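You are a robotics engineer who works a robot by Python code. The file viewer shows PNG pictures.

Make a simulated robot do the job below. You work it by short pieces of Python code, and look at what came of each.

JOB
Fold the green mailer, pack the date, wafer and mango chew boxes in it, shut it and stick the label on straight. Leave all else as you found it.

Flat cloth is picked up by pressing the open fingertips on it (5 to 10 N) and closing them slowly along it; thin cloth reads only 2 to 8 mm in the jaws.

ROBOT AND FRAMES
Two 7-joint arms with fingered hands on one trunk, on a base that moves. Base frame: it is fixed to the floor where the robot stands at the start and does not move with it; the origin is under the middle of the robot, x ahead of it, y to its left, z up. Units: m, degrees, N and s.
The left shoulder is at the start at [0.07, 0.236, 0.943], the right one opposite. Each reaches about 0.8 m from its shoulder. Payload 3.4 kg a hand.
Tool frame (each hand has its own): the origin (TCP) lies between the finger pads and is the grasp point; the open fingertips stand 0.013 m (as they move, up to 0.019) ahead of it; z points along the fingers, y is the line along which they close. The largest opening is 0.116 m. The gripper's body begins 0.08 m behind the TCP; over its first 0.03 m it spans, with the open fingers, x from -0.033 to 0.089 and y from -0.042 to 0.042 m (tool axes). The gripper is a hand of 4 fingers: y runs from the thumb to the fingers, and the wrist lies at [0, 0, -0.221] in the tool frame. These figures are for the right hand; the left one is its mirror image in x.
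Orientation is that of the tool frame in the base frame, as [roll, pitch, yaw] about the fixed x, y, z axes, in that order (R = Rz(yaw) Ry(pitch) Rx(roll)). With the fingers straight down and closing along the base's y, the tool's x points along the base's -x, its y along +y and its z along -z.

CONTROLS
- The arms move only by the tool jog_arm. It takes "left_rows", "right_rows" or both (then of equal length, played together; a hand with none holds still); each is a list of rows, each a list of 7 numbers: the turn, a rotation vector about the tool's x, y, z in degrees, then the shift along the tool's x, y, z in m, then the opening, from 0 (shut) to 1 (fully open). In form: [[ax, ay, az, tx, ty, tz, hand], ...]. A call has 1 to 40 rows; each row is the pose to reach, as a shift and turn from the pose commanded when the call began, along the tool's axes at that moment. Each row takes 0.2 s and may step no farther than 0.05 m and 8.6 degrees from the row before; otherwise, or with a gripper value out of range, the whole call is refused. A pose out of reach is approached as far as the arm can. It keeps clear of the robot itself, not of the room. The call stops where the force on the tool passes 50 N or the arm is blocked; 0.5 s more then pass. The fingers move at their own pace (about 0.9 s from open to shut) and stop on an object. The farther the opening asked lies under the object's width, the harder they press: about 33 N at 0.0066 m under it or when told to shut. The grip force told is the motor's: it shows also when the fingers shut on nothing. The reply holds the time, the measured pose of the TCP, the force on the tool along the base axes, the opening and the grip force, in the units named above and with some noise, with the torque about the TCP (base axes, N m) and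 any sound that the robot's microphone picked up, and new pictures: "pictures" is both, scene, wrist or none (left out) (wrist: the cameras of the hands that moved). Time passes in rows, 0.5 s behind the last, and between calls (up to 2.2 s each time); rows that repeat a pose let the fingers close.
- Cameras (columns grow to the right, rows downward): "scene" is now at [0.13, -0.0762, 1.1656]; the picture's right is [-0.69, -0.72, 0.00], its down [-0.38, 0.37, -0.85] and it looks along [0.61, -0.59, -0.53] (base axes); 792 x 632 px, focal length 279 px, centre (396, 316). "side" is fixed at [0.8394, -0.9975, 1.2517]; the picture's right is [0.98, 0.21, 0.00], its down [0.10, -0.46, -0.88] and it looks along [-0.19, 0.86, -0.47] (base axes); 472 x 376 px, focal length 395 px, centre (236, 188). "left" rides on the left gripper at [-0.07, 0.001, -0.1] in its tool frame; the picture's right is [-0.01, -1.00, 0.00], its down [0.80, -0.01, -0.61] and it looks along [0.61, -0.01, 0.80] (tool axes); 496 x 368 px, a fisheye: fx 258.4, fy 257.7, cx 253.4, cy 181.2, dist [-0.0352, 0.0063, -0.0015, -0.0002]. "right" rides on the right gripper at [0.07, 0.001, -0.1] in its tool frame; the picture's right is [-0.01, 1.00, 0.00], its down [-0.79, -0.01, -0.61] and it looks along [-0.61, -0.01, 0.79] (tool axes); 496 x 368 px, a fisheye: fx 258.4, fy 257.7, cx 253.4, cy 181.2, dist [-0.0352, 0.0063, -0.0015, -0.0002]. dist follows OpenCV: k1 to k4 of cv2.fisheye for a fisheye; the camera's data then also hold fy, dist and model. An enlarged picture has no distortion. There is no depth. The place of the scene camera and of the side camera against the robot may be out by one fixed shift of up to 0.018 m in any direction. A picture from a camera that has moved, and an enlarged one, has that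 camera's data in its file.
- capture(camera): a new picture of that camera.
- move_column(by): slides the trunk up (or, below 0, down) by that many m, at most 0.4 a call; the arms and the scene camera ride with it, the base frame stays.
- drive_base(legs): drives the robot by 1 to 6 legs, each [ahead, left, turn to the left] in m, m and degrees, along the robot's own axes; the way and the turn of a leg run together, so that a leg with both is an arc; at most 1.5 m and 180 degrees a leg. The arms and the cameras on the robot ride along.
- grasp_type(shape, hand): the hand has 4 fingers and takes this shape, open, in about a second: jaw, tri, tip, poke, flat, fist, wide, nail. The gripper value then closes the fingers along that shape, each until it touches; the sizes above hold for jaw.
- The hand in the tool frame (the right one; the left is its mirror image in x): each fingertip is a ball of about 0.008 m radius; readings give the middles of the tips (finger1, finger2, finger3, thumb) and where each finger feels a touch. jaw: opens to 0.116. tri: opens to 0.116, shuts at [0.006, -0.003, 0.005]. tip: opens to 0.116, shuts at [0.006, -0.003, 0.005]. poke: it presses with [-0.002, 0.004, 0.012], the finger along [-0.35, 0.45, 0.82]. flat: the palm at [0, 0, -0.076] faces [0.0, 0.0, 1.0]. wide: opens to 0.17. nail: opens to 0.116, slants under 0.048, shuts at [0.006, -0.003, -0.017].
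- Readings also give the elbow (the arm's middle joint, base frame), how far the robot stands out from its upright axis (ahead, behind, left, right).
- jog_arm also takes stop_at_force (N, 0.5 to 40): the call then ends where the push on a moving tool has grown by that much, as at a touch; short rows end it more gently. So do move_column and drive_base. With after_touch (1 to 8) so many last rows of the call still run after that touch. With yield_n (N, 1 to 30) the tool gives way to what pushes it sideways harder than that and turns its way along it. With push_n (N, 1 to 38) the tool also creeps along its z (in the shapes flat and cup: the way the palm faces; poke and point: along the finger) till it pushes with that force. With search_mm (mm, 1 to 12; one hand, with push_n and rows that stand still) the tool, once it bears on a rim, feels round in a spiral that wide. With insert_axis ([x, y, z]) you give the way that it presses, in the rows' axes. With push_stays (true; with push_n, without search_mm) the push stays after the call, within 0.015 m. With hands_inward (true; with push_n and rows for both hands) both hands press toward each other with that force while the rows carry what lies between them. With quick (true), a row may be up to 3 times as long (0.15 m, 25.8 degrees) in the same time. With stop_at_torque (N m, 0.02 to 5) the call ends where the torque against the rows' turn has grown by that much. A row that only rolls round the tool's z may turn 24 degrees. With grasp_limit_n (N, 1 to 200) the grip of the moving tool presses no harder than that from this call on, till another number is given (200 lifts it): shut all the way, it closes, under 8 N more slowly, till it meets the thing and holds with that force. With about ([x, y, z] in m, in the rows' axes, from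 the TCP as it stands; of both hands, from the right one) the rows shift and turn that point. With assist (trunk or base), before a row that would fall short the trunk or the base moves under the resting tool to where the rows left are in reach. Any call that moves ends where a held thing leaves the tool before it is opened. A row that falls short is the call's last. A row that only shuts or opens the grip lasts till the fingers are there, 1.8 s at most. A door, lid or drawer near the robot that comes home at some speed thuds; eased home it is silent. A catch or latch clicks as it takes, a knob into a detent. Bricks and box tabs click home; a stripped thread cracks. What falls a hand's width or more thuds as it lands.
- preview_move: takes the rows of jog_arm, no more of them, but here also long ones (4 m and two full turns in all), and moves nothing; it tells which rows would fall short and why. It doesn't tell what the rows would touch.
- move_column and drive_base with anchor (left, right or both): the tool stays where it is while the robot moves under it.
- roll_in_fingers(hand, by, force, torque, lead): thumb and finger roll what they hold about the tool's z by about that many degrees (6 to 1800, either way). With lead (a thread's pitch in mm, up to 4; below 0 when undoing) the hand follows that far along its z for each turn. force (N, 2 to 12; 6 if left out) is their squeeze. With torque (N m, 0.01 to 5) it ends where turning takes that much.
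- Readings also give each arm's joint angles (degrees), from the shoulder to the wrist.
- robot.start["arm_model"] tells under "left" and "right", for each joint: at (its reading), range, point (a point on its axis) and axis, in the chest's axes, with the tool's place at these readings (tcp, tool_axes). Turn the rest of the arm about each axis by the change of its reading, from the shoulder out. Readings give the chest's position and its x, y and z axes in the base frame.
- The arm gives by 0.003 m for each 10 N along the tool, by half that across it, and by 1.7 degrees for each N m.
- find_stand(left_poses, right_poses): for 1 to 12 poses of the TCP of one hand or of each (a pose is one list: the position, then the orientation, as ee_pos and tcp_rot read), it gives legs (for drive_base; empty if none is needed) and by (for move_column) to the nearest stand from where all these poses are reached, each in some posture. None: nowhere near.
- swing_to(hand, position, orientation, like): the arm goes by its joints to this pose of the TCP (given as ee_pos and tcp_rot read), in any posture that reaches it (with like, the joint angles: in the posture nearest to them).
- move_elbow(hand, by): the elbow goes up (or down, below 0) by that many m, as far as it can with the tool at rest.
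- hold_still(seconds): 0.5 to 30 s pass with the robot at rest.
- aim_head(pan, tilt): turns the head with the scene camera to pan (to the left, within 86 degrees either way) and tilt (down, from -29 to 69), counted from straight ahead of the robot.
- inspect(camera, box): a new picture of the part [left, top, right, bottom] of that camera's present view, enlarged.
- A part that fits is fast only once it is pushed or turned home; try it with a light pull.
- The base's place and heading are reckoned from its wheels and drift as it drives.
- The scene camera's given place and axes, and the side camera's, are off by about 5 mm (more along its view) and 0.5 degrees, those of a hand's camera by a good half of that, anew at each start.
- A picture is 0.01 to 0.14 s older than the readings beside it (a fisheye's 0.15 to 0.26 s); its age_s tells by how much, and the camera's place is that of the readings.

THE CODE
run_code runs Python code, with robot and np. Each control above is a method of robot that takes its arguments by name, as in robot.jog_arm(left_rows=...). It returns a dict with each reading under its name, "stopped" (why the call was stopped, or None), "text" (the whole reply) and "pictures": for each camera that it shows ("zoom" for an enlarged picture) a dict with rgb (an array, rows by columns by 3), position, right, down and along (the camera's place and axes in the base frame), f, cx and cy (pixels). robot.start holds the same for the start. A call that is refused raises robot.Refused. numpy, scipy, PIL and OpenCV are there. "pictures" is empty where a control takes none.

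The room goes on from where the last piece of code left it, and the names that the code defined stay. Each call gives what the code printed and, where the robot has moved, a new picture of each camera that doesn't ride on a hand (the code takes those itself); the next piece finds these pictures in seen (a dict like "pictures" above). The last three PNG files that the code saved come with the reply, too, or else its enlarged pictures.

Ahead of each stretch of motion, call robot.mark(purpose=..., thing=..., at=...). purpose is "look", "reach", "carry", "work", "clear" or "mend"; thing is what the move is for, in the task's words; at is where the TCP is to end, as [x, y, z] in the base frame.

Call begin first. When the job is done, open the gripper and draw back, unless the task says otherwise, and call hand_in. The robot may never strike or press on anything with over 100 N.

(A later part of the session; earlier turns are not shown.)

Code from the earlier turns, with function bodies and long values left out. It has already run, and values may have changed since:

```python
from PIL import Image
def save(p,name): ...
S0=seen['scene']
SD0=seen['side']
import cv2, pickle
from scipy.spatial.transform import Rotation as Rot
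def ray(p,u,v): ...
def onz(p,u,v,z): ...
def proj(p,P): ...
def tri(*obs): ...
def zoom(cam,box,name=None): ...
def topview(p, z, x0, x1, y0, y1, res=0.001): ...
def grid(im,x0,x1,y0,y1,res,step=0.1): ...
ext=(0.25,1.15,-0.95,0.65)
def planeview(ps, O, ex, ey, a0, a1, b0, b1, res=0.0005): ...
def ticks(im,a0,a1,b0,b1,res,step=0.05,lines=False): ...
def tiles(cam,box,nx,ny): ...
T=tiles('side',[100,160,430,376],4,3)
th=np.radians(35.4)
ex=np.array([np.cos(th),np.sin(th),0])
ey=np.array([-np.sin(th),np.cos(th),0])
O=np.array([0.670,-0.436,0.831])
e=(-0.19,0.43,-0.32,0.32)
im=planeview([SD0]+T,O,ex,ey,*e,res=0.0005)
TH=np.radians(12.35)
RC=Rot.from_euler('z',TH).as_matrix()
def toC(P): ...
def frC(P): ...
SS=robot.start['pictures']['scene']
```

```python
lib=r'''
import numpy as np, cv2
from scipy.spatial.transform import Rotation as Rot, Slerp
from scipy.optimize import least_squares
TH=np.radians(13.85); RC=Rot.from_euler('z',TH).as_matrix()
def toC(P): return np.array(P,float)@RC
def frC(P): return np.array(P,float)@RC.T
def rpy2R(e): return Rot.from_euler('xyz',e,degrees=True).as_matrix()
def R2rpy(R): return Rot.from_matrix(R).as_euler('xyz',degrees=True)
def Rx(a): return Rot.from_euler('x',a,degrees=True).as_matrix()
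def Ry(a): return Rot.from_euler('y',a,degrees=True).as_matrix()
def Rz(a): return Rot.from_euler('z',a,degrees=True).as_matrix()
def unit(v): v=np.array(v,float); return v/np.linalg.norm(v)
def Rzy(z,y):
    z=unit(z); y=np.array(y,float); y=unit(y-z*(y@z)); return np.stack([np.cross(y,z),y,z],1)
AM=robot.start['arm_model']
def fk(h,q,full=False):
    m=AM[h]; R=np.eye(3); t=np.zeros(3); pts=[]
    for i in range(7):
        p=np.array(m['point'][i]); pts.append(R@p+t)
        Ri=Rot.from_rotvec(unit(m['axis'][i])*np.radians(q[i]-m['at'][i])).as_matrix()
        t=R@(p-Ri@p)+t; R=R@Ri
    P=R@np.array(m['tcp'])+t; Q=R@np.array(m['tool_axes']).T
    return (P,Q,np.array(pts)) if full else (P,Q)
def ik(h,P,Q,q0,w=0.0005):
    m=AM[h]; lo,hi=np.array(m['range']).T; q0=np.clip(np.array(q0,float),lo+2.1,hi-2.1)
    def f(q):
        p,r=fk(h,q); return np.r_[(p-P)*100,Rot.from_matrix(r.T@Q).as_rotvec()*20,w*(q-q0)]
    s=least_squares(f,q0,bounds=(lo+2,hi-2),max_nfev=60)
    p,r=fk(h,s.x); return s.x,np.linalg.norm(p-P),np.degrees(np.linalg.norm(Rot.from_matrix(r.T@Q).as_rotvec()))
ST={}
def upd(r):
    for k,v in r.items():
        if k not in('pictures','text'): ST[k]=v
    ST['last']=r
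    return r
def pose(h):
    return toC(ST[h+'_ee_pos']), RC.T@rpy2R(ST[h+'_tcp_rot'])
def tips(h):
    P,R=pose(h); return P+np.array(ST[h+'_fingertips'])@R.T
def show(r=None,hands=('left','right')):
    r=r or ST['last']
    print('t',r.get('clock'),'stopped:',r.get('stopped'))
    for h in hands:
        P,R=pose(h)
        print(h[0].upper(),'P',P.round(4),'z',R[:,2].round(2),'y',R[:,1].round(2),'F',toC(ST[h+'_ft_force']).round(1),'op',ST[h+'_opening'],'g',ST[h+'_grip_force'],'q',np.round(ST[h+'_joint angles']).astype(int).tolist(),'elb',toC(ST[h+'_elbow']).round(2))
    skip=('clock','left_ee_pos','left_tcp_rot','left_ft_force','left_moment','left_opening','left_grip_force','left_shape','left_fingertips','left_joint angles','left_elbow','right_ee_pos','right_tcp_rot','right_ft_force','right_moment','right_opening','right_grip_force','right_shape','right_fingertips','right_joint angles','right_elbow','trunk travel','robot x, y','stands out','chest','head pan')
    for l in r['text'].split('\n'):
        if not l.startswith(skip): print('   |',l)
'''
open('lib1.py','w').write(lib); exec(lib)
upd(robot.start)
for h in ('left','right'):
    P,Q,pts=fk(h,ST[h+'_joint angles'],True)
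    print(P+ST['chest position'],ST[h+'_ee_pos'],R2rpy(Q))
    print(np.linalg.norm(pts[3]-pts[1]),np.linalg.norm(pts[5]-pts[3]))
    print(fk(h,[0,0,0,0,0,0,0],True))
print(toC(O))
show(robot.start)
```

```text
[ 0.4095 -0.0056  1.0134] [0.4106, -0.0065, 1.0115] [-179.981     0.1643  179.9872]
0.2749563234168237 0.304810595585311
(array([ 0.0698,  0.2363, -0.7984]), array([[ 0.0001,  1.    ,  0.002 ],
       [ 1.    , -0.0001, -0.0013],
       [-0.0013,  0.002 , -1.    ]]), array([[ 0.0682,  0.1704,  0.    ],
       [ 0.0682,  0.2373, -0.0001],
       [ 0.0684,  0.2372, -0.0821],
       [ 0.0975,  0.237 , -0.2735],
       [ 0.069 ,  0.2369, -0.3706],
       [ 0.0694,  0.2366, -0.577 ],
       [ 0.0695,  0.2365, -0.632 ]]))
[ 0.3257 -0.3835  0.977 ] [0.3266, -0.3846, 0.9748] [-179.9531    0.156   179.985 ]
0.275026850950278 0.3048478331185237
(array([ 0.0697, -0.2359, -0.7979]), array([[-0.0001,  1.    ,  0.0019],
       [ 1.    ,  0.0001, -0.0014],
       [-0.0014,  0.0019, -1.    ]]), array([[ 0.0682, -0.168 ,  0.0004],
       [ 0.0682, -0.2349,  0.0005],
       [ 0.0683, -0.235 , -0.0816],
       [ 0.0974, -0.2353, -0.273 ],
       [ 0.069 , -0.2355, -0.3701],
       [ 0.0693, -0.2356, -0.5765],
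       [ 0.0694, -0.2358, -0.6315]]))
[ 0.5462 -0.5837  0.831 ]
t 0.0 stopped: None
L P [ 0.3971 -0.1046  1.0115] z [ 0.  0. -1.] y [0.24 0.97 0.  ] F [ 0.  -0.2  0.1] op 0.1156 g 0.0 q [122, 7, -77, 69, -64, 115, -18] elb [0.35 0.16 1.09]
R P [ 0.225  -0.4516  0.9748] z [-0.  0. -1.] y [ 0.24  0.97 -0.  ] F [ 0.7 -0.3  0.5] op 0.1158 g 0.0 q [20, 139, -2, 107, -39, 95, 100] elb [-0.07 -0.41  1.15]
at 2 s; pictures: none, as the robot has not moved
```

```python
robot.mark(purpose='reach',thing='green mailer',at=frC([0.40,-0.66,1.30]).tolist())
upd(robot.move_column(by=0.29)); show()
def leg_to(Xc,Yc,hd):
    x,y,h=ST['robot x, y, heading']; tgt=frC([Xc,Yc,0]); d=np.array([tgt[0]-x,tgt[1]-y,0])@Rz(h)
    turn=13.85+hd-h
    # constant twist (arc): chord = way*sinc, turned by half the turn
    a=np.radians(turn); k=(a/2)/np.sin(a/2) if abs(a)>1e-6 else 1
    w=Rz(-turn/2)@d*k
    return [float(w[0]),float(w[1]),float(turn)]
L=leg_to(-0.01,-0.66,0); print(L)
upd(robot.drive_base(legs=[L])); show(); print(ST['robot x, y, heading'],toC(ST['chest position']),ST['stands out'])
upd(robot.aim_head(pan=0,tilt=52))
```

```text
t 5.7 stopped: None
L P [ 0.3973 -0.1064  1.3009] z [ 0.  0. -1.] y [0.24 0.97 0.  ] F [0.2 0.7 0.3] op 0.1156 g 0.0 q [122, 7, -77, 69, -64, 115, -18] elb [0.35 0.16 1.38]
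R P [ 0.2258 -0.4521  1.2631] z [-0.  0. -1.] y [0.24 0.97 0.  ] F [ 0.4 -0.3  0.2] op 0.1158 g 0.0 q [20, 139, -2, 107, -39, 95, 99] elb [-0.07 -0.41  1.44]
[0.06739163200878802, -0.657191997130348, 13.85]
t 9.6 stopped: None
L P [ 0.3989 -0.6588  1.3011] z [-0.  0. -1.] y [-0.01  1.    0.  ] F [ 1.5 -0.4  0.6] op 0.1156 g 0.0 q [122, 7, -77, 69, -64, 115, -18] elb [ 0.28 -0.41  1.38]
R P [ 0.32   -1.0364  1.2634] z [-0.  0. -1.] y [-0.01  1.    0.  ] F [-0.7  0.2 -0.1] op 0.1158 g 0.0 q [20, 139, -2, 107, -39, 96, 100] elb [ 0.02 -1.07  1.44]
[0.1453, -0.6396, 14.5] [-0.0097 -0.6591  1.2307] [0.508, 0.263, 0.308, 0.489]
at 11 s; pictures: scene, side
```

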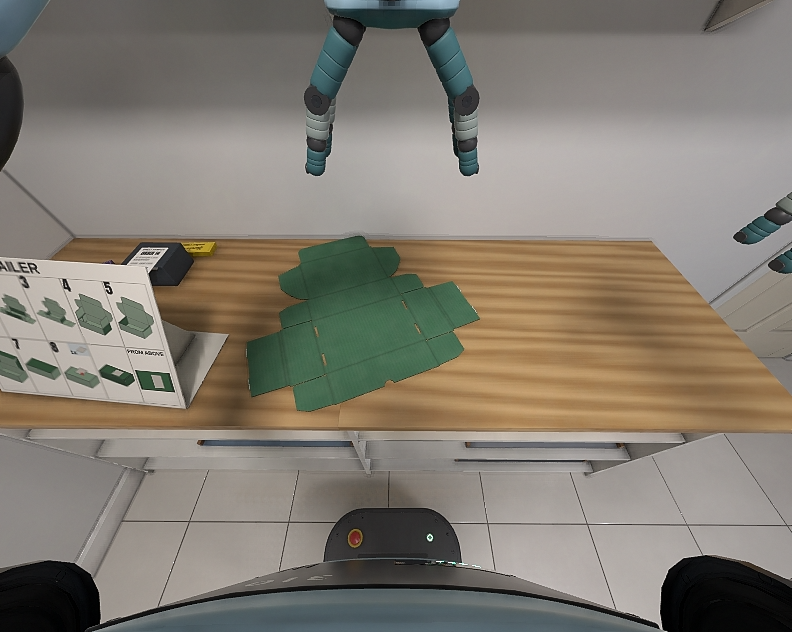

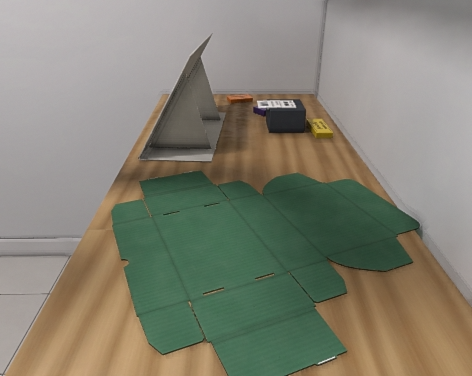

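```python
lib=r'''
def camC(p):
    q=dict(p)
    for k in('position','right','down','along'): q[k]=toC(p[k])
    return q
def shot(cam,box=None):
    if box is None: return camC(robot.capture(camera=cam)['pictures'][cam])
    return camC(robot.inspect(camera=cam,box=[int(b) for b in box])['pictures']['zoom'])
# mailer model: a = depth (to the lid), b = left, mid-plane of the base at z=0
A0=0.0822;HW=0.0785;BW=0.1268;BS=0.1298;LD=0.1605;BL=0.1185
def hinge(p,ax,deg):
    T=np.eye(4);R=Rot.from_rotvec(np.array(ax,float)*np.radians(deg)).as_matrix();T[:3,:3]=R;T[:3,3]=np.array(p)-R@np.array(p);return T
def frames(g):
    G=lambda k:g.get(k,0.0)
    F={'base':np.eye(4)}
    F['F']=hinge([-A0,0,0],[0,1,0],G('F')); F['B']=hinge([A0,0,0],[0,-1,0],G('B'))
    F['lid']=F['B']@hinge([A0+HW,0,0],[0,-1,0],G('lid')); F['tuck']=F['lid']@hinge([A0+HW+LD,0,0],[0,-1,0],G('tuck'))
    for n,s in(('L',1),('R',-1)):
        F['eF'+n]=F['F']@hinge([0,s*BW,0],[s,0,0],G('eF'+n)); F['eB'+n]=F['B']@hinge([0,s*BW,0],[s,0,0],G('eB'+n))
        F['d'+n]=F['lid']@hinge([0,s*BL,0],[s,0,0],G('d'+n))
        F['o'+n]=hinge([0,s*BS,0],[s,0,0],G('o'+n)); F['s'+n]=F['o'+n]@hinge([0,s*0.2088,0],[s,0,0],G('s'+n)); F['i'+n]=F['s'+n]@hinge([0,s*0.2158,0],[s,0,0],G('i'+n))
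    return F
POLY={'base':[(-A0,-BS),(-A0,BS),(A0,BS),(A0,-BS)],
'F':[(-A0,-BW),(-A0,BW),(-A0-HW,BW),(-A0-HW,0.011),(-A0-HW+0.011,0),(-A0-HW,-0.011),(-A0-HW,-BW)],
'B':[(A0,-BW),(A0,BW),(A0+HW,BW),(A0+HW,-BW)],
'lid':[(A0+HW,-BL),(A0+HW,BL),(A0+HW+LD,BL),(A0+HW+LD,-BL)],
'tuck':[(0.3212,-0.1135),(0.3212,0.1135),(0.373,0.1135),(0.387,0.108),(0.3935,0.094),(0.3935,-0.094),(0.387,-0.108),(0.373,-0.1135)]}
for n,s in(('L',1),('R',-1)):
    ear=[(0.085,BW),(0.085,0.201),(0.089,0.205),(0.1425,0.205),(0.155,0.180),(0.1585,BW)]
    POLY['eF'+n]=[(-a,s*b) for a,b in ear]; POLY['eB'+n]=[(a,s*b) for a,b in ear]
    POLY['d'+n]=[(a,s*b) for a,b in [(0.163,BL),(0.168,0.134),(0.181,0.153),(0.204,0.172),(0.232,0.188),(0.290,0.188),(0.314,BL)]]
    POLY['o'+n]=[(-0.0838,s*BS),(0.0838,s*BS),(0.0838,s*0.2088),(-0.0838,s*0.2088)]
    POLY['s'+n]=[(-0.0795,s*0.2088),(0.0795,s*0.2088),(0.0795,s*0.2158),(-0.0795,s*0.2158)]
    POLY['i'+n]=[(a,s*b) for a,b in [(-0.0795,0.2158),(0.0795,0.2158),(0.0765,0.2928),(0.059,0.2928),(0.057,0.296),(0.030,0.296),(0.028,0.2928),(-0.028,0.2928),(-0.030,0.296),(-0.057,0.296),(-0.059,0.2928),(-0.0765,0.2928)]]
def boxT(g):
    T=np.eye(4);T[:3,:3]=Rz(g['yaw'])@Ry(g.get('pitch',0))@Rx(g.get('roll',0));T[:3,3]=[g['x'],g['y'],g['z']];return T
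def pt(g,panel,a,b,n=0.0,F=None):
    F=F or frames(g); return (boxT(g)@F[panel]@np.array([a,b,n,1]))[:3]
def bp(g,a,b,z): return (boxT(g)@np.array([a,b,z,1]))[:3]
def polys(g,n=0.0):
    F=frames(g);T=boxT(g)
    return {k:(np.array([[a,b,n,1] for a,b in v])@(T@F[k]).T)[:,:3] for k,v in POLY.items()}
def overlay(p,g,name=None,n=0.0,scale=1,col=(255,40,40),only=None,pts=None):
    im=np.array(p['rgb']).astype('uint8').copy()
    if scale!=1: im=cv2.resize(im,None,fx=scale,fy=scale,interpolation=cv2.INTER_CUBIC)
    for k,P in polys(g,n).items():
        if only and k not in only: continue
        D=np.concatenate([np.linspace(P[i],P[(i+1)%len(P)],8) for i in range(len(P))])
        if ((D-p['position'])@p['along']).min()<0.01: continue
        uv=(proj(p,D)+0.5)*scale-0.5
        cv2.polylines(im,[np.round(uv*16).astype('int32')],True,col,1,cv2.LINE_AA,4)
    if pts is not None:
        for u in (proj(p,pts)+0.5)*scale-0.5: cv2.circle(im,(int(round(u[0])),int(round(u[1]))),3,(255,255,0),1)
    if name: Image.fromarray(im).save(name)
    return im
def bbox(p,P,m=10):
    uv=proj(p,P);h,w=p['rgb'].shape[:2]
    return [max(0,uv[:,0].min()-m),max(0,uv[:,1].min()-m),min(w,uv[:,0].max()+m),min(h,uv[:,1].max()+m)]
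def fitpts(g,keys,obs,n=0.0,prior=None):
    # obs: (picture, panel, a, b, u, v)
    def f(x):
        h=dict(g);h.update(dict(zip(keys,x)));F=frames(h);r=[]
        for p,k,a,b,u,v in obs:
            P=pt(h,k,a,b,n,F); d=np.linalg.norm(P-p['position'])
            r+=list((proj(p,P)[0]-[u,v])*d/p['f']*1000)
        return np.r_[r,[0.01*(h[k]-g.get(k,0)) for k in keys]]
    s=least_squares(f,[g.get(k,0.0) for k in keys],x_scale=[0.001 if k in'xyz' else 1 for k in keys])
    h=dict(g);h.update({k:float(v) for k,v in zip(keys,s.x)})
    print({k:round(h[k],4) for k in keys},'res mm',np.hypot(*s.fun[:2*len(obs)].reshape(-1,2).T).round(1))
    return h
'''
open('lib2.py','w').write(lib); exec(lib)
c=toC(O+ex*0.003+ey*0.0005)
G={'x':c[0],'y':c[1],'z':0.831,'yaw':35.4-13.85}
sc=shot('scene'); 
print('base front',onz(sc,393,508,0.2),onz(sc,393,508,0.3),'edge',onz(sc,10,428,0.828),onz(sc,780,432,0.828),'back',onz(sc,80,238,0.828),onz(sc,651,241,0.828))
Zs=shot('scene',bbox(sc,np.concatenate(list(polys(G).values())),8)); overlay(Zs,G,'a.png')
overlay(shot('side'),G,'b.png',scale=2)
shot('scene',[0,255,200,415]); save(shot('scene',[0,255,200,415]),'c.png')
```

```text
base front [ 0.2016 -0.6409  0.2   ] [ 0.1956 -0.642   0.3   ] edge [0.293  0.1399 0.828 ] [ 0.2974 -1.4298  0.828 ] back [0.9232 0.4422 0.828 ] [ 0.9187 -1.5119  0.828 ]
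at 11 s; pictures: a.png, b.png, c.png
```

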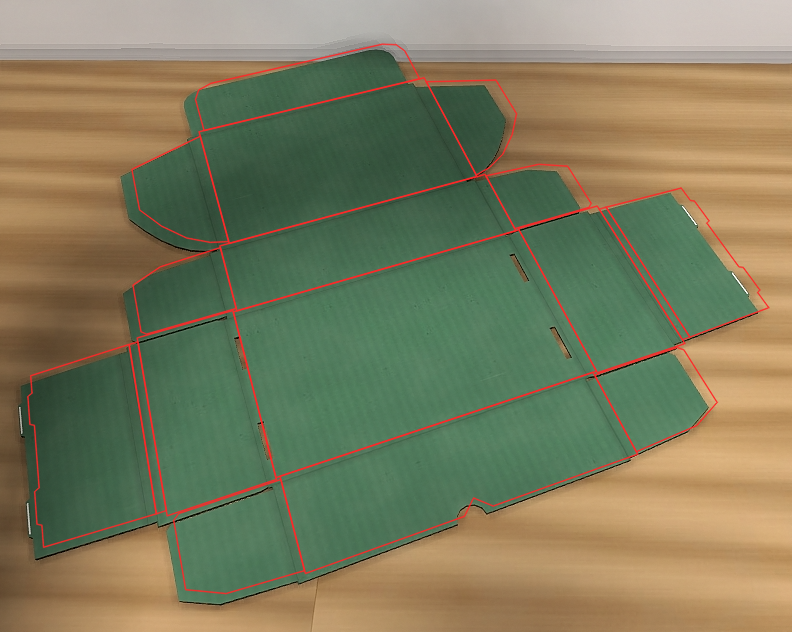

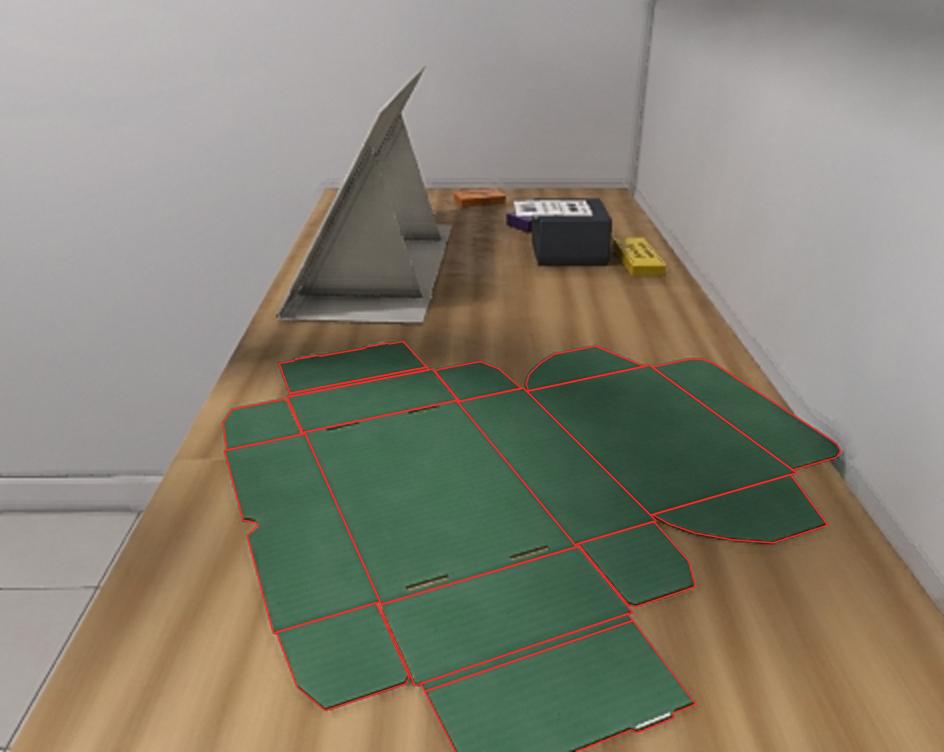

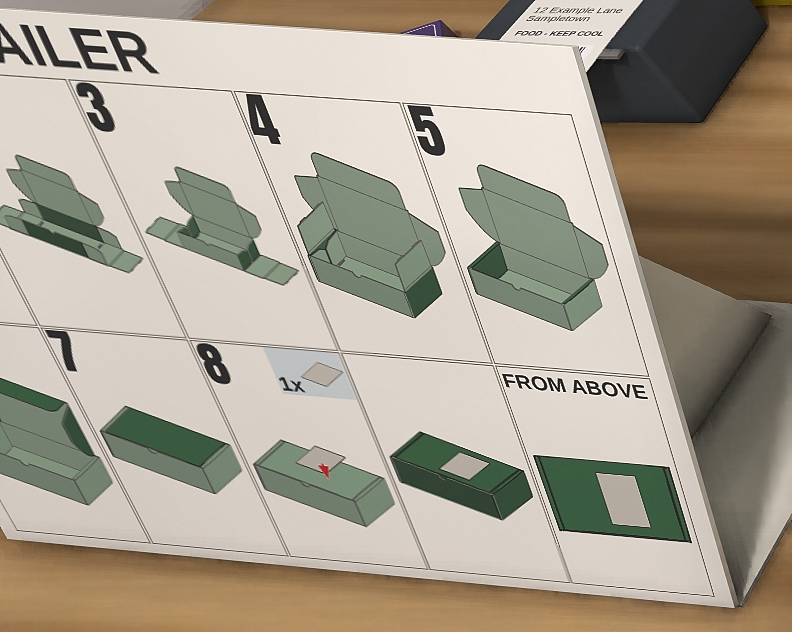

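```python
lib=r'''
OPEN={'left':1.0,'right':1.0}
def HR(h,cam,z=(0,0,-1)):
    # orientation from the finger direction z and the side on which the hand camera stands (angle in the counter frame, or vector)
    c=np.array([np.cos(np.radians(cam)),np.sin(np.radians(cam)),0]) if np.isscalar(cam) else np.array(cam,float)
    z=unit(z); c=unit(c-z*(c@z)); x=c if h=='right' else -c
    return np.stack([x,np.cross(z,x),z],1)
def dense(h,wps,smooth=0.0):
    P0,R0=pose(h); L=[(P0,R0,OPEN[h])]
    for w in wps:
        P=np.array(w[0],float); R=w[1] if len(w)>1 and w[1] is not None else L[-1][1]; o=w[2] if len(w)>2 and w[2] is not None else L[-1][2]
        L.append((P,R,o))
    return L
def sample(L,ds,da,n=None,ease=True,keyed=False):
    seg=[max(np.linalg.norm(b[0]-a[0])/ds,np.degrees(np.linalg.norm(Rot.from_matrix(a[1].T@b[1]).as_rotvec()))/da,abs(b[2]-a[2])/0.25,1e-6) for a,b in zip(L,L[1:])]
    if keyed: return seg
    c=np.r_[0,np.cumsum(seg)]; N=n or max(1,int(np.ceil(c[-1]+(1 if ease and c[-1]>2 else 0))))
    if ease and N>3:
        w=np.ones(N); w[0]=w[-1]=0.5; t=np.cumsum(w)/w.sum()*c[-1]
    else: t=np.arange(1,N+1)/N*c[-1]
    return [at(L,c,s) for s in t]
def at(L,c,s):
    i=min(max(np.searchsorted(c,s)-1,0),len(L)-2); u=np.clip((s-c[i])/(c[i+1]-c[i]),0,1); a,b=L[i],L[i+1]
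    return (a[0]+u*(b[0]-a[0]), a[1]@Rot.from_rotvec(u*Rot.from_matrix(a[1].T@b[1]).as_rotvec()).as_matrix(), a[2]+u*(b[2]-a[2]))
def torows(h,S):
    P0,R0=pose(h)
    return [[*map(float,np.degrees(Rot.from_matrix(R0.T@R).as_rotvec())),*map(float,R0.T@(P-P0)),float(np.clip(o,0,1))] for P,R,o in S]
def plan(left=None,right=None,ds=0.035,da=7.5,hold=0,ease=True,sync=False):
    W={h:dense(h,w) for h,w in(('left',left),('right',right)) if w is not None}
    if sync and len(W)==2:
        seg=np.maximum(*[sample(L,ds,da,keyed=True) for L in W.values()]); c=np.r_[0,np.cumsum(seg)]; N=max(1,int(np.ceil(c[-1]+(1 if ease and c[-1]>2 else 0))))
        w=np.ones(N)
        if ease and N>3: w[0]=w[-1]=0.5
        S={h:[at(L,c,s) for s in np.cumsum(w)/w.sum()*c[-1]] for h,L in W.items()}
    else:
        N=max(len(sample(L,ds,da,ease=ease)) for L in W.values())
        S={h:sample(L,ds,da,n=N,ease=ease) for h,L in W.items()}
    return {h:s+[s[-1]]*hold for h,s in S.items()}
def go(left=None,right=None,ds=0.035,da=7.5,hold=0,ease=True,sync=False,preview=False,quiet=False,**kw):
    S=plan(left,right,ds,da,hold,ease,sync)
    args={h+'_rows':torows(h,s) for h,s in S.items()}
    if preview:
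        r=robot.preview_move(**args); print(len(list(args.values())[0]),'rows;',r['text']); return r
    r=upd(robot.jog_arm(**args,**kw))
    for h,s in S.items():
        OPEN[h]=float(s[-1][2]) if not r['stopped'] else OPEN[h] if abs(s[-1][2]-OPEN[h])<1e-6 else float(s[-1][2])
    if not quiet: show(r,tuple(S))
    return r
def mark(purpose,thing,P): robot.mark(purpose=purpose,thing=thing,at=[round(float(v),4) for v in frC(P)])
def chest():
    return toC(ST['chest position']), RC.T@np.array(ST['chest axes']).T
def simq(h,S,q=None):
    c,Rc=chest(); q=q if q is not None else ST[h+'_joint angles']; out=[]
    for s in S:
        q,e,a=ik(h,Rc.T@(np.array(s[0])-c),Rc.T@s[1],q,w=0.002); out.append((q,e,a,c+Rc@fk(h,q,True)[2][3]))
    return out
def bez(*P,n=10):
    P=[np.array(p,float) for p in P]; out=[]
    for t in np.arange(1,n+1)/n:
        Q=P
        while len(Q)>1: Q=[a+t*(b-a) for a,b in zip(Q,Q[1:])]
        out.append(Q[0])
    return out
def slerp(Ra,Rb,u): return Ra@Rot.from_rotvec(u*Rot.from_matrix(Ra.T@Rb).as_rotvec()).as_matrix()
def curve(h,ctrl,R=None,o=None,n=14,start=None,u0=0.0,u1=1.0):
    P0,R0=start[:2] if start else pose(h); o0=start[2] if start and len(start)>2 else OPEN[h]; R=R0 if R is None else R; o=o0 if o is None else o
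    pts=bez(P0,*ctrl,n=n); f=lambda t:float(np.clip((t-u0)/(u1-u0),0,1))
    return [(p,slerp(R0,R,f((i+1)/n)),o0+(o-o0)*f((i+1)/n)) for i,p in enumerate(pts)]
'''
open('lib3.py','w').write(lib); exec(lib)
for h,b,cams in(('left',0.09,(0,45,90,135,180,-135,-90,-45)),('right',-0.09,(0,-45,-90,-135,180,135,90,45))):
    for cam in cams:
        S=sample(dense(h,[(np.array([0.43,-0.66+b,0.85]),HR(h,cam))]),0.04,8)
        q,e,a,el=simq(h,S)[-1]; print(h,cam,q.round(0),round(e,4),el.round(2))
go(left=[(bp(G,0,0.09,0.1),HR('left',90+21))],right=[(bp(G,0,-0.09,0.1),HR('right',-90+21))],preview=True)
```

```text
left 0 [  81.   27. -107.   94. -101.   70.  -20.] 0.0 [ 0.31 -0.31  1.18]
left 45 [  82.   27. -109.   94.  -99.   68.   25.] 0.0 [ 0.31 -0.32  1.19]
left 90 [  84.   26. -112.   94.  -97.   66.   70.] 0.0 [ 0.31 -0.32  1.2 ]
left 135 [  88.   25. -116.   94.  -94.   63.  116.] 0.0 [ 0.31 -0.32  1.21]
left 180 [  93.   22. -122.   94.  -90.   59.  161.] 0.0 [ 0.32 -0.33  1.23]
left -135 [  78.   28. -104.   94. -102.   72. -156.] 0.0 [ 0.3  -0.31  1.17]
left -90 [  78.   28. -104.   94. -102.   71. -111.] 0.0 [ 0.3  -0.31  1.17]
left -45 [  79.   27. -105.   94. -102.   71.  -66.] 0.0 [ 0.3  -0.31  1.18]
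right 0 [-64. 145.  36. 116. -87.  35. -19.] 0.0629 [ 0.28 -1.03  1.31]
right -45 [-64. 145.  36. 116. -87.  35.  26.] 0.0629 [ 0.28 -1.03  1.31]
right -90 [-64. 145.  36. 116. -87.  35.  71.] 0.0629 [ 0.28 -1.03  1.31]
right -135 [-64. 145.  36. 116. -87.  35. 116.] 0.0629 [ 0.28 -1.03  1.31]
right 180 [-64. 145.  36. 116. -87.  35. 161.] 0.0629 [ 0.28 -1.03  1.31]
right 135 [-64. 145.  31. 108. -57.  31. 170.] 0.0626 [ 0.28 -1.03  1.31]
right 90 [-64. 145.  19. 111. -15.   9. 170.] 0.0535 [ 0.28 -1.04  1.31]
right 45 [-64. 145.  36. 116.  93. -35. 116.] 0.0629 [ 0.28 -1.03  1.31]
18 rows; right hand would fall short: row 12, 13, 14, 15, 16, 17, 18 (row 12: joint 1, 2 at its end (1 is at the shoulder); short by 0.011 m and 2.0 degrees; another posture of the arm reaches the last pose; with assist the robot looks for a place from which the rows are in reach)
left fingertips at the last pose, as now bent (base frame): [[0.554, -0.381, 0.927], [0.575, -0.413, 0.927], [0.684, -0.337, 0.927], [0.662, -0.306, 0.927]]
right fingertips at the last pose, as now bent (base frame): [[0.68, -0.56, 0.927], [0.658, -0.529, 0.927], [0.767, -0.454, 0.927], [0.788, -0.485, 0.927]]
at 11 s; pictures: scene, side
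```

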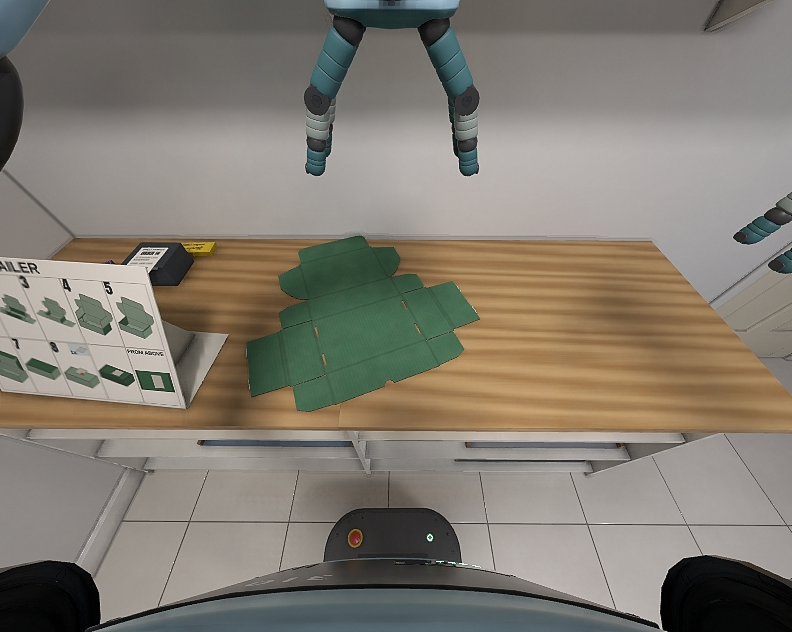

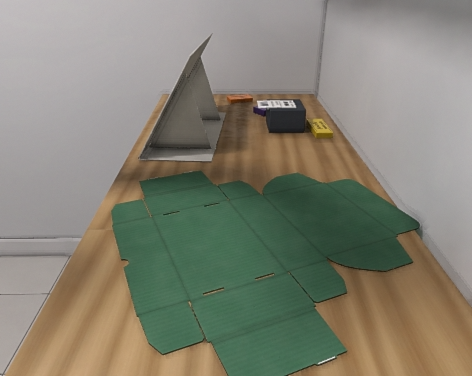

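```python
q=[40,30,-40,90,-40,80,30]
for h in('left','right'):
    P,Q,pts=fk(h,q,True); print(P,pts[3],Q[:,2],Q[:,0])
c,Rc=chest()
def sols(h,P,R,seeds=None):
    out=[]
    for s in seeds or [[20,20,-20,90,-20,80,0],[40,35,-50,90,-50,80,60],[60,45,-80,90,-80,70,90],[40,35,-50,90,-50,80,-90]]:
        c,Rc=chest(); q,e,a=ik(h,Rc.T@(np.array(P)-c),Rc.T@R,s,w=0.002); el=c+Rc@fk(h,q,True)[2][3]
        print(h,q.round(0),round(e,4),round(a,1),el.round(2)); out.append(q)
    return out
sols('right',bp(G,0,-0.09,0.12),HR('right',-90+21))
sols('right',bp(G,0,-0.09,0.015),HR('right',-90+21))
sols('right',bp(G,-0.04,-0.09,0.015),HR('right',180+21,z=(0.3,0.1,-1)))
sols('left',bp(G,0,0.09,0.015),HR('left',90+21))
```

```text
[ 0.4032  0.0054 -0.0966] [ 0.2436  0.3579 -0.1742] [-0.4381 -0.8938  0.0962] [ 0.2929 -0.0408  0.9553]
[ 0.4032 -0.0033 -0.0966] [ 0.2435 -0.3559 -0.1734] [-0.4382  0.894   0.094 ] [-0.293  -0.0432 -0.9551]
right [ 82.  -6. -85.  32. -99.  86.  17.] 0.0 0.0 [ 0.33 -0.83  1.2 ]
right [ 83.  -6. -88.  32. -96.  85.  17.] 0.0 0.0 [ 0.33 -0.83  1.2 ]
right [ 84.  -6. -91.  32. -93.  85.  17.] 0.0001 0.0 [ 0.33 -0.83  1.2 ]
right [ 82.  -6. -86.  32. -99.  86.  17.] 0.0 0.0 [ 0.33 -0.83  1.2 ]
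right [ 73. -16. -92.  12. -97.  73.   8.] 0.0054 1.6 [ 0.3  -0.79  1.15]
right [ 73. -16. -94.  12. -94.  72.   8.] 0.0054 1.6 [ 0.3  -0.79  1.15]
right [ 73. -16. -94.  12. -95.  72.   8.] 0.0054 1.6 [ 0.3  -0.79  1.15]
right [ 73. -16. -92.  11. -97.  73.   8.] 0.0054 1.6 [ 0.3  -0.79  1.15]
right [  44.   10.  -54.   75. -149.   81.  116.] 0.0 0.0 [ 0.26 -0.91  1.05]
right [  56.   16.  -73.   75. -134.   73.  126.] 0.0 0.0 [ 0.29 -0.94  1.09]
right [  67.   18.  -89.   75. -123.   66.  132.] 0.0 0.0 [ 0.31 -0.94  1.13]
right [ 48.  13. -61.  75.  37. -78. -60.] 0.0 0.0 [ 0.27 -0.92  1.06]
left [  54.   26.  -64.   74. -123.   89.   61.] 0.0 0.0 [ 0.27 -0.32  1.09]
left [  63.   29.  -79.   74. -112.   81.   65.] 0.0 0.0 [ 0.28 -0.31  1.12]
left [  72.   29.  -93.   74. -102.   75.   67.] 0.0 0.0 [ 0.29 -0.31  1.15]
left [  52.   25.  -61.   74. -125.   90.   61.] 0.0 0.0 [ 0.27 -0.32  1.09]
at 11 s; pictures: none, as the robot has not moved
```

```python
PL=bp(G,0.0,0.085,0.07); RL=HR('left',90+21)
mark('reach','green mailer',PL)
go(left=curve('left',[[0.47,-0.52,1.15],PL+[0,0,0.12],PL],RL,0.5),ds=0.04)
PR=bp(G,-0.035,-0.095,0.10); RR=HR('right',-90+21,z=Rz(21)@np.array([0.25,0,-1]))
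qs=sols('right',PR,RR,[[50,25,-60,80,-110,80,20]])
mark('reach','green mailer',PR)
upd(robot.swing_to(hand='right',position=frC(PR).tolist(),orientation=R2rpy(RC@RR).tolist(),like=qs[0].tolist())); show()
upd(robot.grasp_type(shape='nail',hand='right')); show(); print(ST['right_fingertips'])
```

```text
t 15.0 stopped: None
L P [ 0.5179 -0.501   0.9024] z [-0.  0. -1.] y [-0.94 -0.35  0.  ] F [0.3 0.  0.1] op 0.0573 g 0.0 q [97, 27, -120, 80, -78, 65, 69] elb [ 0.31 -0.32  1.25]
   | left joints allow a turn about the tool's z of: [240.0, -110.0]
right [  63.   16.  -66.   78. -127.   86.   34.] 0.0 0.0 [ 0.31 -0.94  1.12]
t 19.2 stopped: None
L P [ 0.5165 -0.4997  0.9026] z [-0.  0. -1.] y [-0.93 -0.36 -0.  ] F [-0.  -0.5 -0.1] op 0.0573 g 0.0 q [97, 27, -120, 80, -79, 65, 70] elb [ 0.31 -0.31  1.25]
R P [ 0.5516 -0.6824  0.931 ] z [ 0.22  0.08 -0.97] y [-0.91 -0.35 -0.24] F [ 0.5 -0.3 -0.3] op 0.1158 g 0.0 q [62, 16, -66, 78, -128, 87, 34] elb [ 0.3  -0.94  1.12]
t 20.1 stopped: None
L P [ 0.5165 -0.4997  0.9026] z [-0.  0. -1.] y [-0.93 -0.36 -0.  ] F [ 0.   0.2 -0.2] op 0.0573 g 0.1 q [97, 27, -120, 80, -79, 65, 70] elb [ 0.31 -0.31  1.25]
R P [ 0.5515 -0.6825  0.931 ] z [ 0.22  0.08 -0.97] y [-0.91 -0.35 -0.24] F [ 0.  -0.3  0.5] op 0.1158 g 0.1 q [62, 16, -66, 78, -128, 87, 34] elb [ 0.3  -0.94  1.12]
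[[0.0184, 0.0657, 0.0046], [-0.0192, 0.0662, 0.0054], [-0.0193, -0.0658, 0.005], [0.0189, -0.0662, 0.0052]]
at 20 s; pictures: scene, side
```

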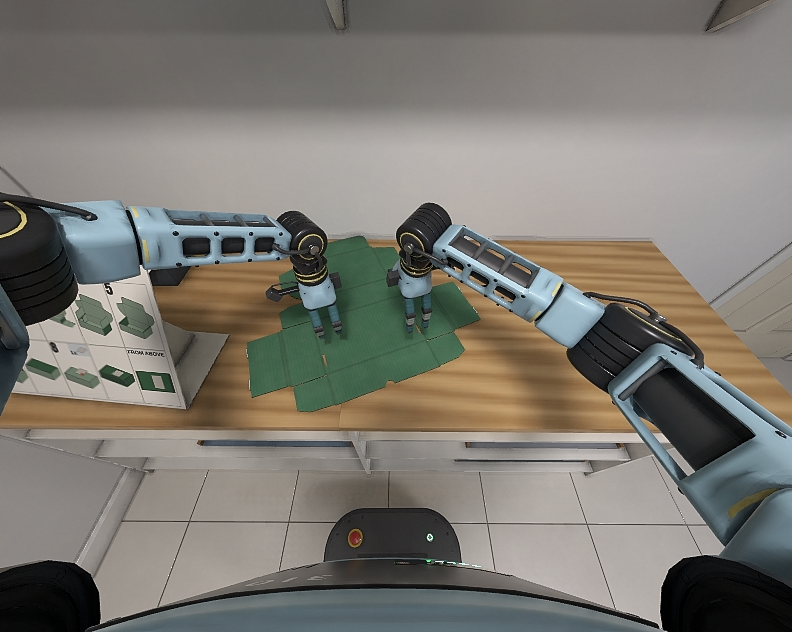

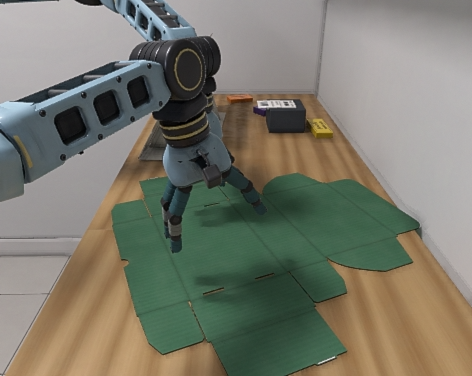

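```python
PR=bp(G,-0.035,-0.095,0.05)
mark('reach','green mailer',PR)
go(right=[(PR,RR,0.25)],ds=0.015,hold=2); print(ST['right_fingertips'],ST['left_fingertips'])
sd=shot('side'); T_=tips('right')
Za=shot('side',bbox(sd,T_,32)); overlay(Za,G,'a.png',only=['none'],pts=T_,scale=2)
Zr=shot('right'); overlay(Zr,G,'b.png',pts=T_,scale=2)
sc=shot('scene');Zb=shot('scene',bbox(sc,np.r_[T_,tips('left')],15)); overlay(Zb,G,'c.png',only=['none'],pts=np.r_[T_,tips('left')])
```

```text
t 22.1 stopped: None
R P [ 0.5523 -0.6847  0.8822] z [ 0.23  0.09 -0.97] y [-0.9  -0.35 -0.25] F [-0.6 -0.1  0.4] op 0.0254 g 0.1 q [58, 16, -68, 75, -130, 80, 33] elb [ 0.29 -0.93  1.1 ]
   | left_mean force: [0.38, 0.17, -0.07]
   | right_mean force: [-0.31, -0.02, -0.11]
   | right joints allow a turn about the tool's z of: [160.0, -210.0]
[[0.0185, 0.0181, -0.0206], [-0.0187, 0.018, -0.0201], [-0.0184, -0.0177, -0.02], [0.0187, -0.0186, -0.019]] [[-0.0185, 0.0367, 0.0044], [0.0188, 0.0369, 0.0053], [0.019, -0.0376, 0.0039], [-0.019, -0.0373, 0.0052]]
at 22 s; pictures: scene, side, a.png, b.png, c.png
```

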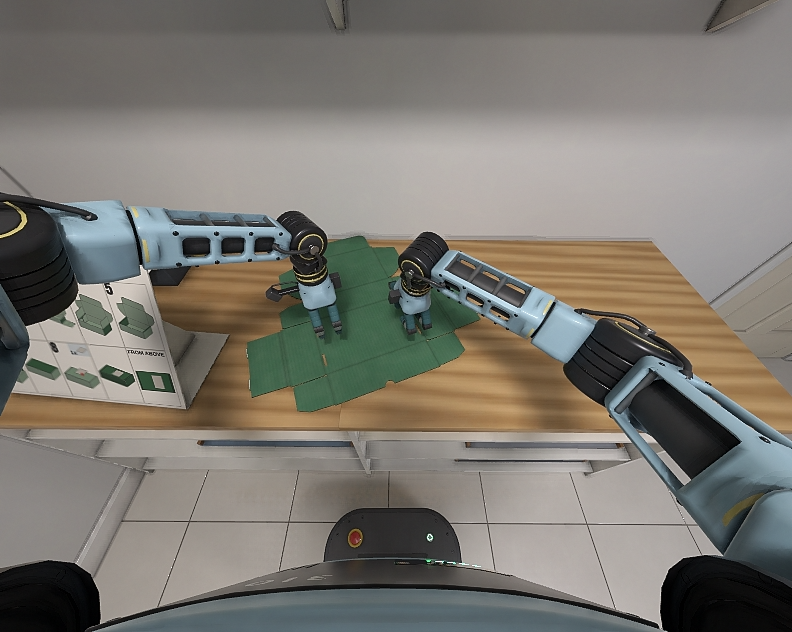

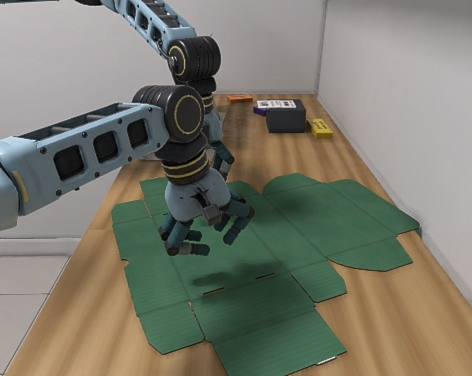

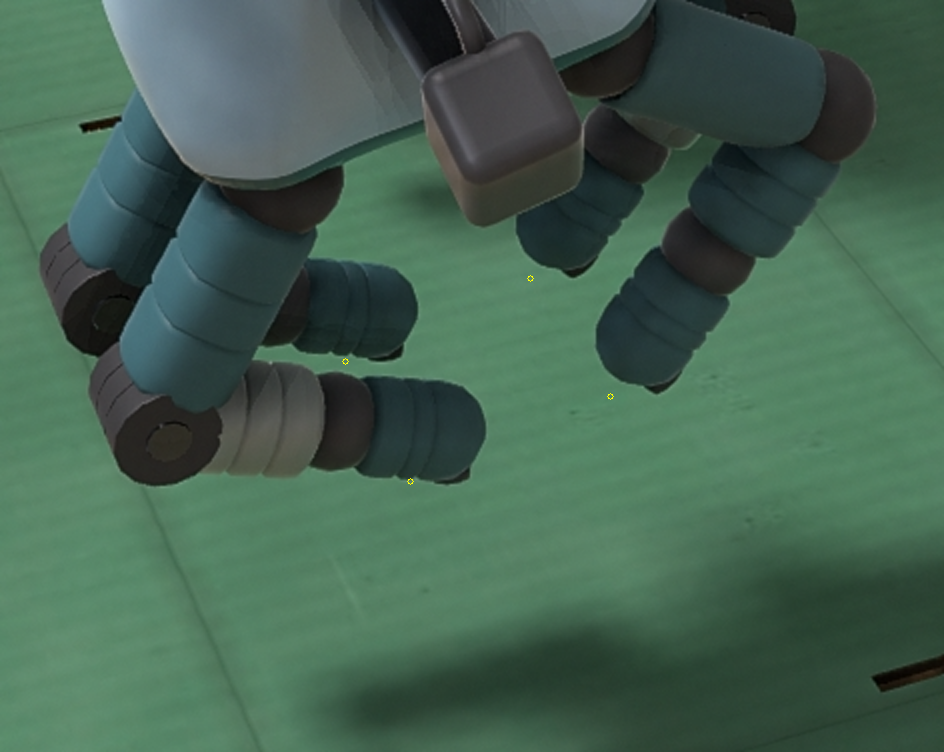

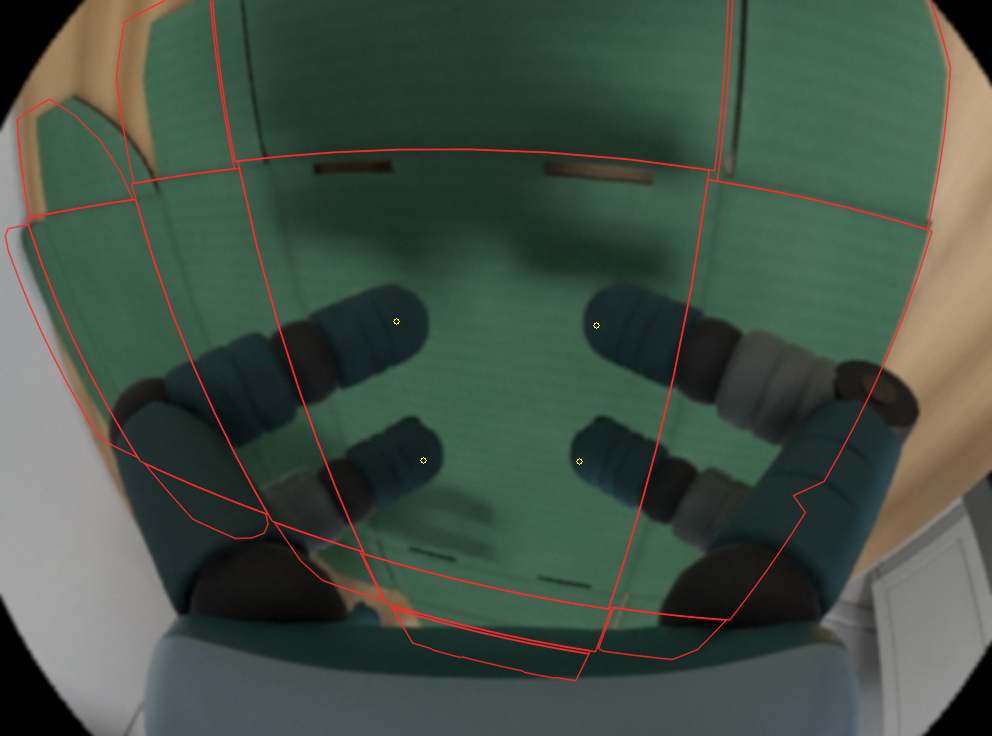

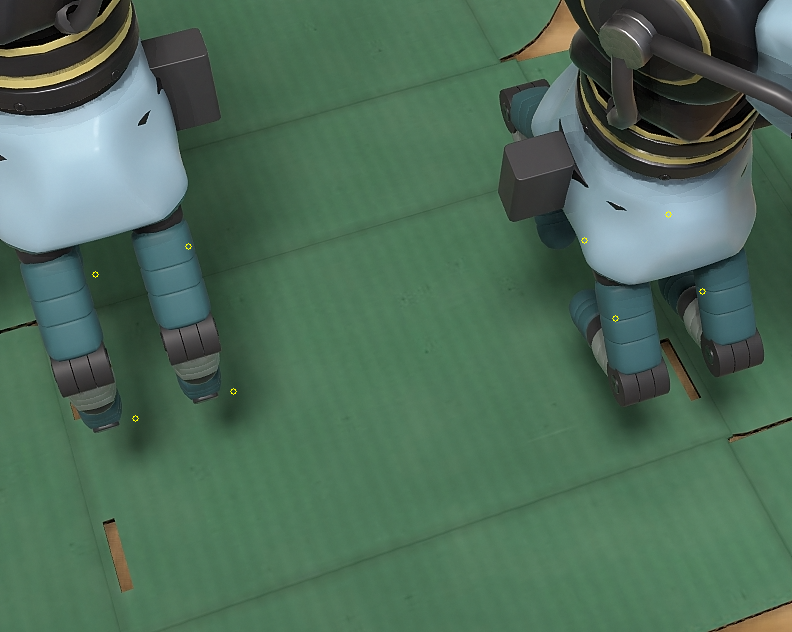

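```python
def o2(u,v,s=2): return ((u+0.5)/s-0.5,(v+0.5)/s-0.5)
SB=0.1237
obs=[(Zr,'base',0.060,-SB,*o2(314,168)),(Zr,'base',0.027,-SB,*o2(392,166)),(Zr,'base',-0.027,-SB,*o2(545,169)),(Zr,'base',-0.060,-SB,*o2(653,179)),
(Zr,'base',0.060,SB,*o2(409,549)),(Zr,'base',0.027,SB,*o2(455,559)),(Zr,'base',-0.027,SB,*o2(538,578)),(Zr,'base',-0.060,SB,*o2(591,586))]
G1=fitpts(G,['x','y','z','yaw'],obs)
overlay(Zr,G1,'a.png',scale=2)
Zl=shot('left'); overlay(Zl,G1,'b.png',scale=2,pts=tips('left'))
```

```text
{'x': 0.5413, 'y': -0.5824, 'z': 0.8192, 'yaw': 21.9491} res mm [0.5 0.3 0.5 0.7 0.3 1.2 0.3 1.2]
at 22 s; pictures: a.png, b.png
```

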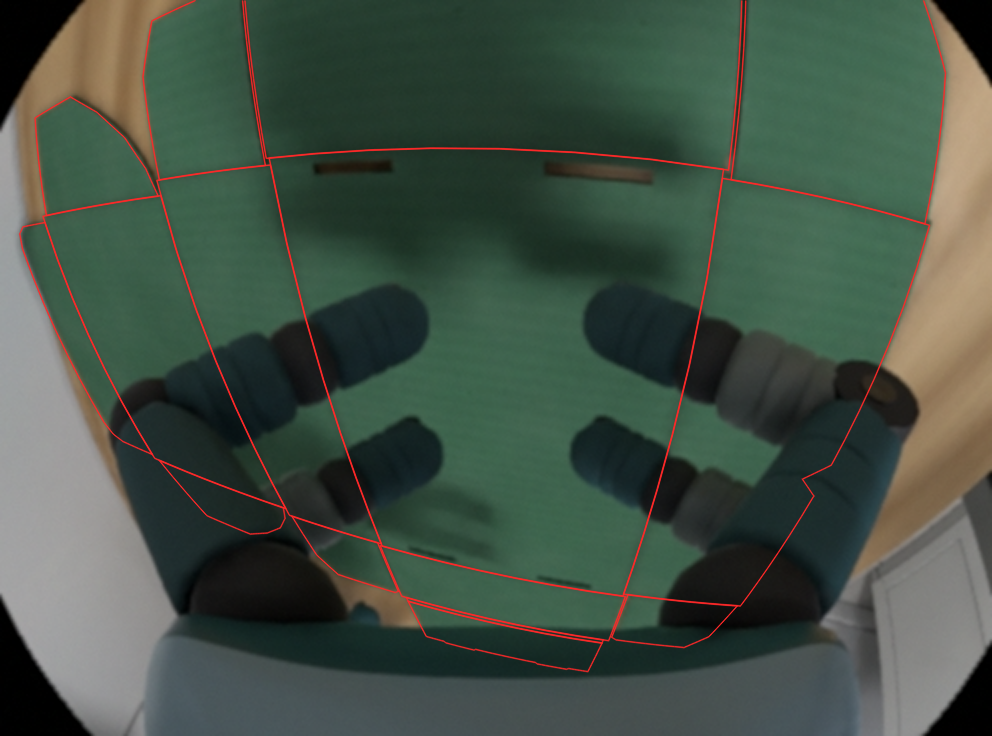

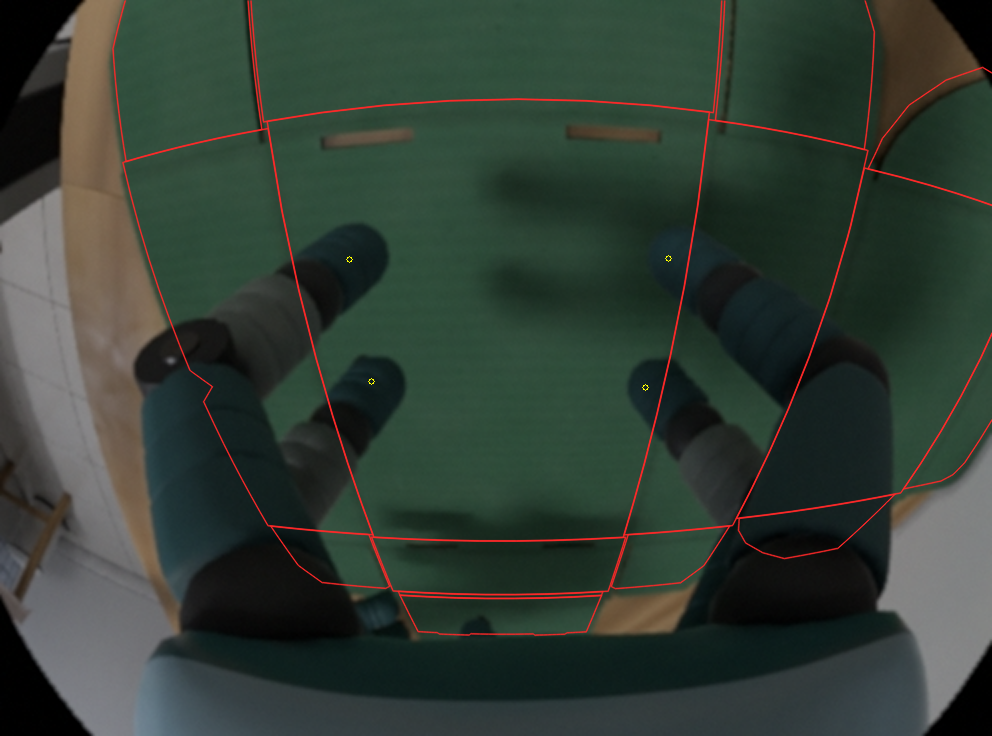

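```python
G=dict(G1); G['z']=0.822
G2=dict(G,x=0.425,y=-0.675,yaw=0.0)
def both(g): return (bp(g,0.0,0.085,0.013+0.012),HR('left',90+g['yaw']),0.5),(bp(g,0.0,-0.09,0.022+0.012),HR('right',-90+g['yaw'],z=Rz(g['yaw'])@np.array([0.25,0,-1])),0.5)
l0,r0=both(G)
mark('reach','green mailer',r0[0])
go(left=[l0],right=[r0],ds=0.015)
Ls=[];Rs=[]
N=12
for i in range(1,N+1):
    u=0.5-0.5*np.cos(np.pi*i/N); g={k:G[k]+u*(G2[k]-G[k]) for k in G}; l,r=both(g); Ls.append(l);Rs.append(r)
Ls=[l0]*8+Ls+[Ls[-1]]*2; Rs=[r0]*8+Rs+[Rs[-1]]*2
mark('carry','green mailer',Rs[-1][0]-[0,0,0.012])
r=upd(robot.jog_arm(left_rows=torows('left',Ls),right_rows=torows('right',Rs),push_n=6)); show()
print(tips('left'),tips('right'))
```

```text
t 23.7 stopped: None
L P [ 0.5105 -0.5048  0.8481] z [ 0.   -0.01 -1.  ] y [-0.93 -0.37 -0.  ] F [-0.4 -0.5  0.2] op 0.0573 g 0.1 q [91, 25, -122, 77, -82, 59, 71] elb [ 0.31 -0.32  1.22]
R P [ 0.5742 -0.6658  0.854 ] z [ 0.23  0.09 -0.97] y [-0.9  -0.36 -0.25] F [-0.1 -0.2 -0.2] op 0.0577 g 0.1 q [60, 7, -70, 60, -131, 75, 27] elb [ 0.3  -0.89  1.1 ]
   | left joints allow a turn about the tool's z of: [240.0, -110.0]
   | right joints allow a turn about the tool's z of: [160.0, -200.0]
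t 28.7 stopped: None
L P [ 0.4242 -0.5904  0.836 ] z [-0.  0. -1.] y [-1.  0.  0.] F [0.8 1.9 6.3] op 0.0581 g 0.0 q [91, 18, -123, 92, -90, 58, 73] elb [ 0.32 -0.35  1.22]
R P [ 0.4322 -0.7623  0.8306] z [ 0.23  0.   -0.97] y [-0.97  0.   -0.23] F [ 7.4  1.2 14.2] op 0.0578 g 0.0 q [42, 36, -70, 107, -141, 84, 65] elb [ 0.23 -1.03  1.07]
   | left_mean force: [0.99, 2.08, 5.67]
   | left_touch: [[-0.0181, 0.0417, 0.0134], [0.0191, 0.0415, 0.0137], -, [-0.0177, -0.0399, 0.0127]]
   | right_mean force: [4.88, 3.0, 15.35]
   | right_touch: [[0.0203, 0.0382, 0.0003], [-0.0167, 0.0387, 0.0012], -, -]
   | left joints allow a turn about the tool's z of: [240.0, -100.0]
   | right joints allow a turn about the tool's z of: [130.0, -270.0]
[[ 0.3877 -0.5713  0.8317]
 [ 0.3873 -0.6092  0.8308]
 [ 0.4618 -0.6094  0.832 ]
 [ 0.4615 -0.5714  0.8307]] [[ 0.3946 -0.7811  0.8295]
 [ 0.3947 -0.7436  0.8292]
 [ 0.4652 -0.7436  0.8466]
 [ 0.4655 -0.7816  0.847 ]]
at 29 s; pictures: scene, side
```

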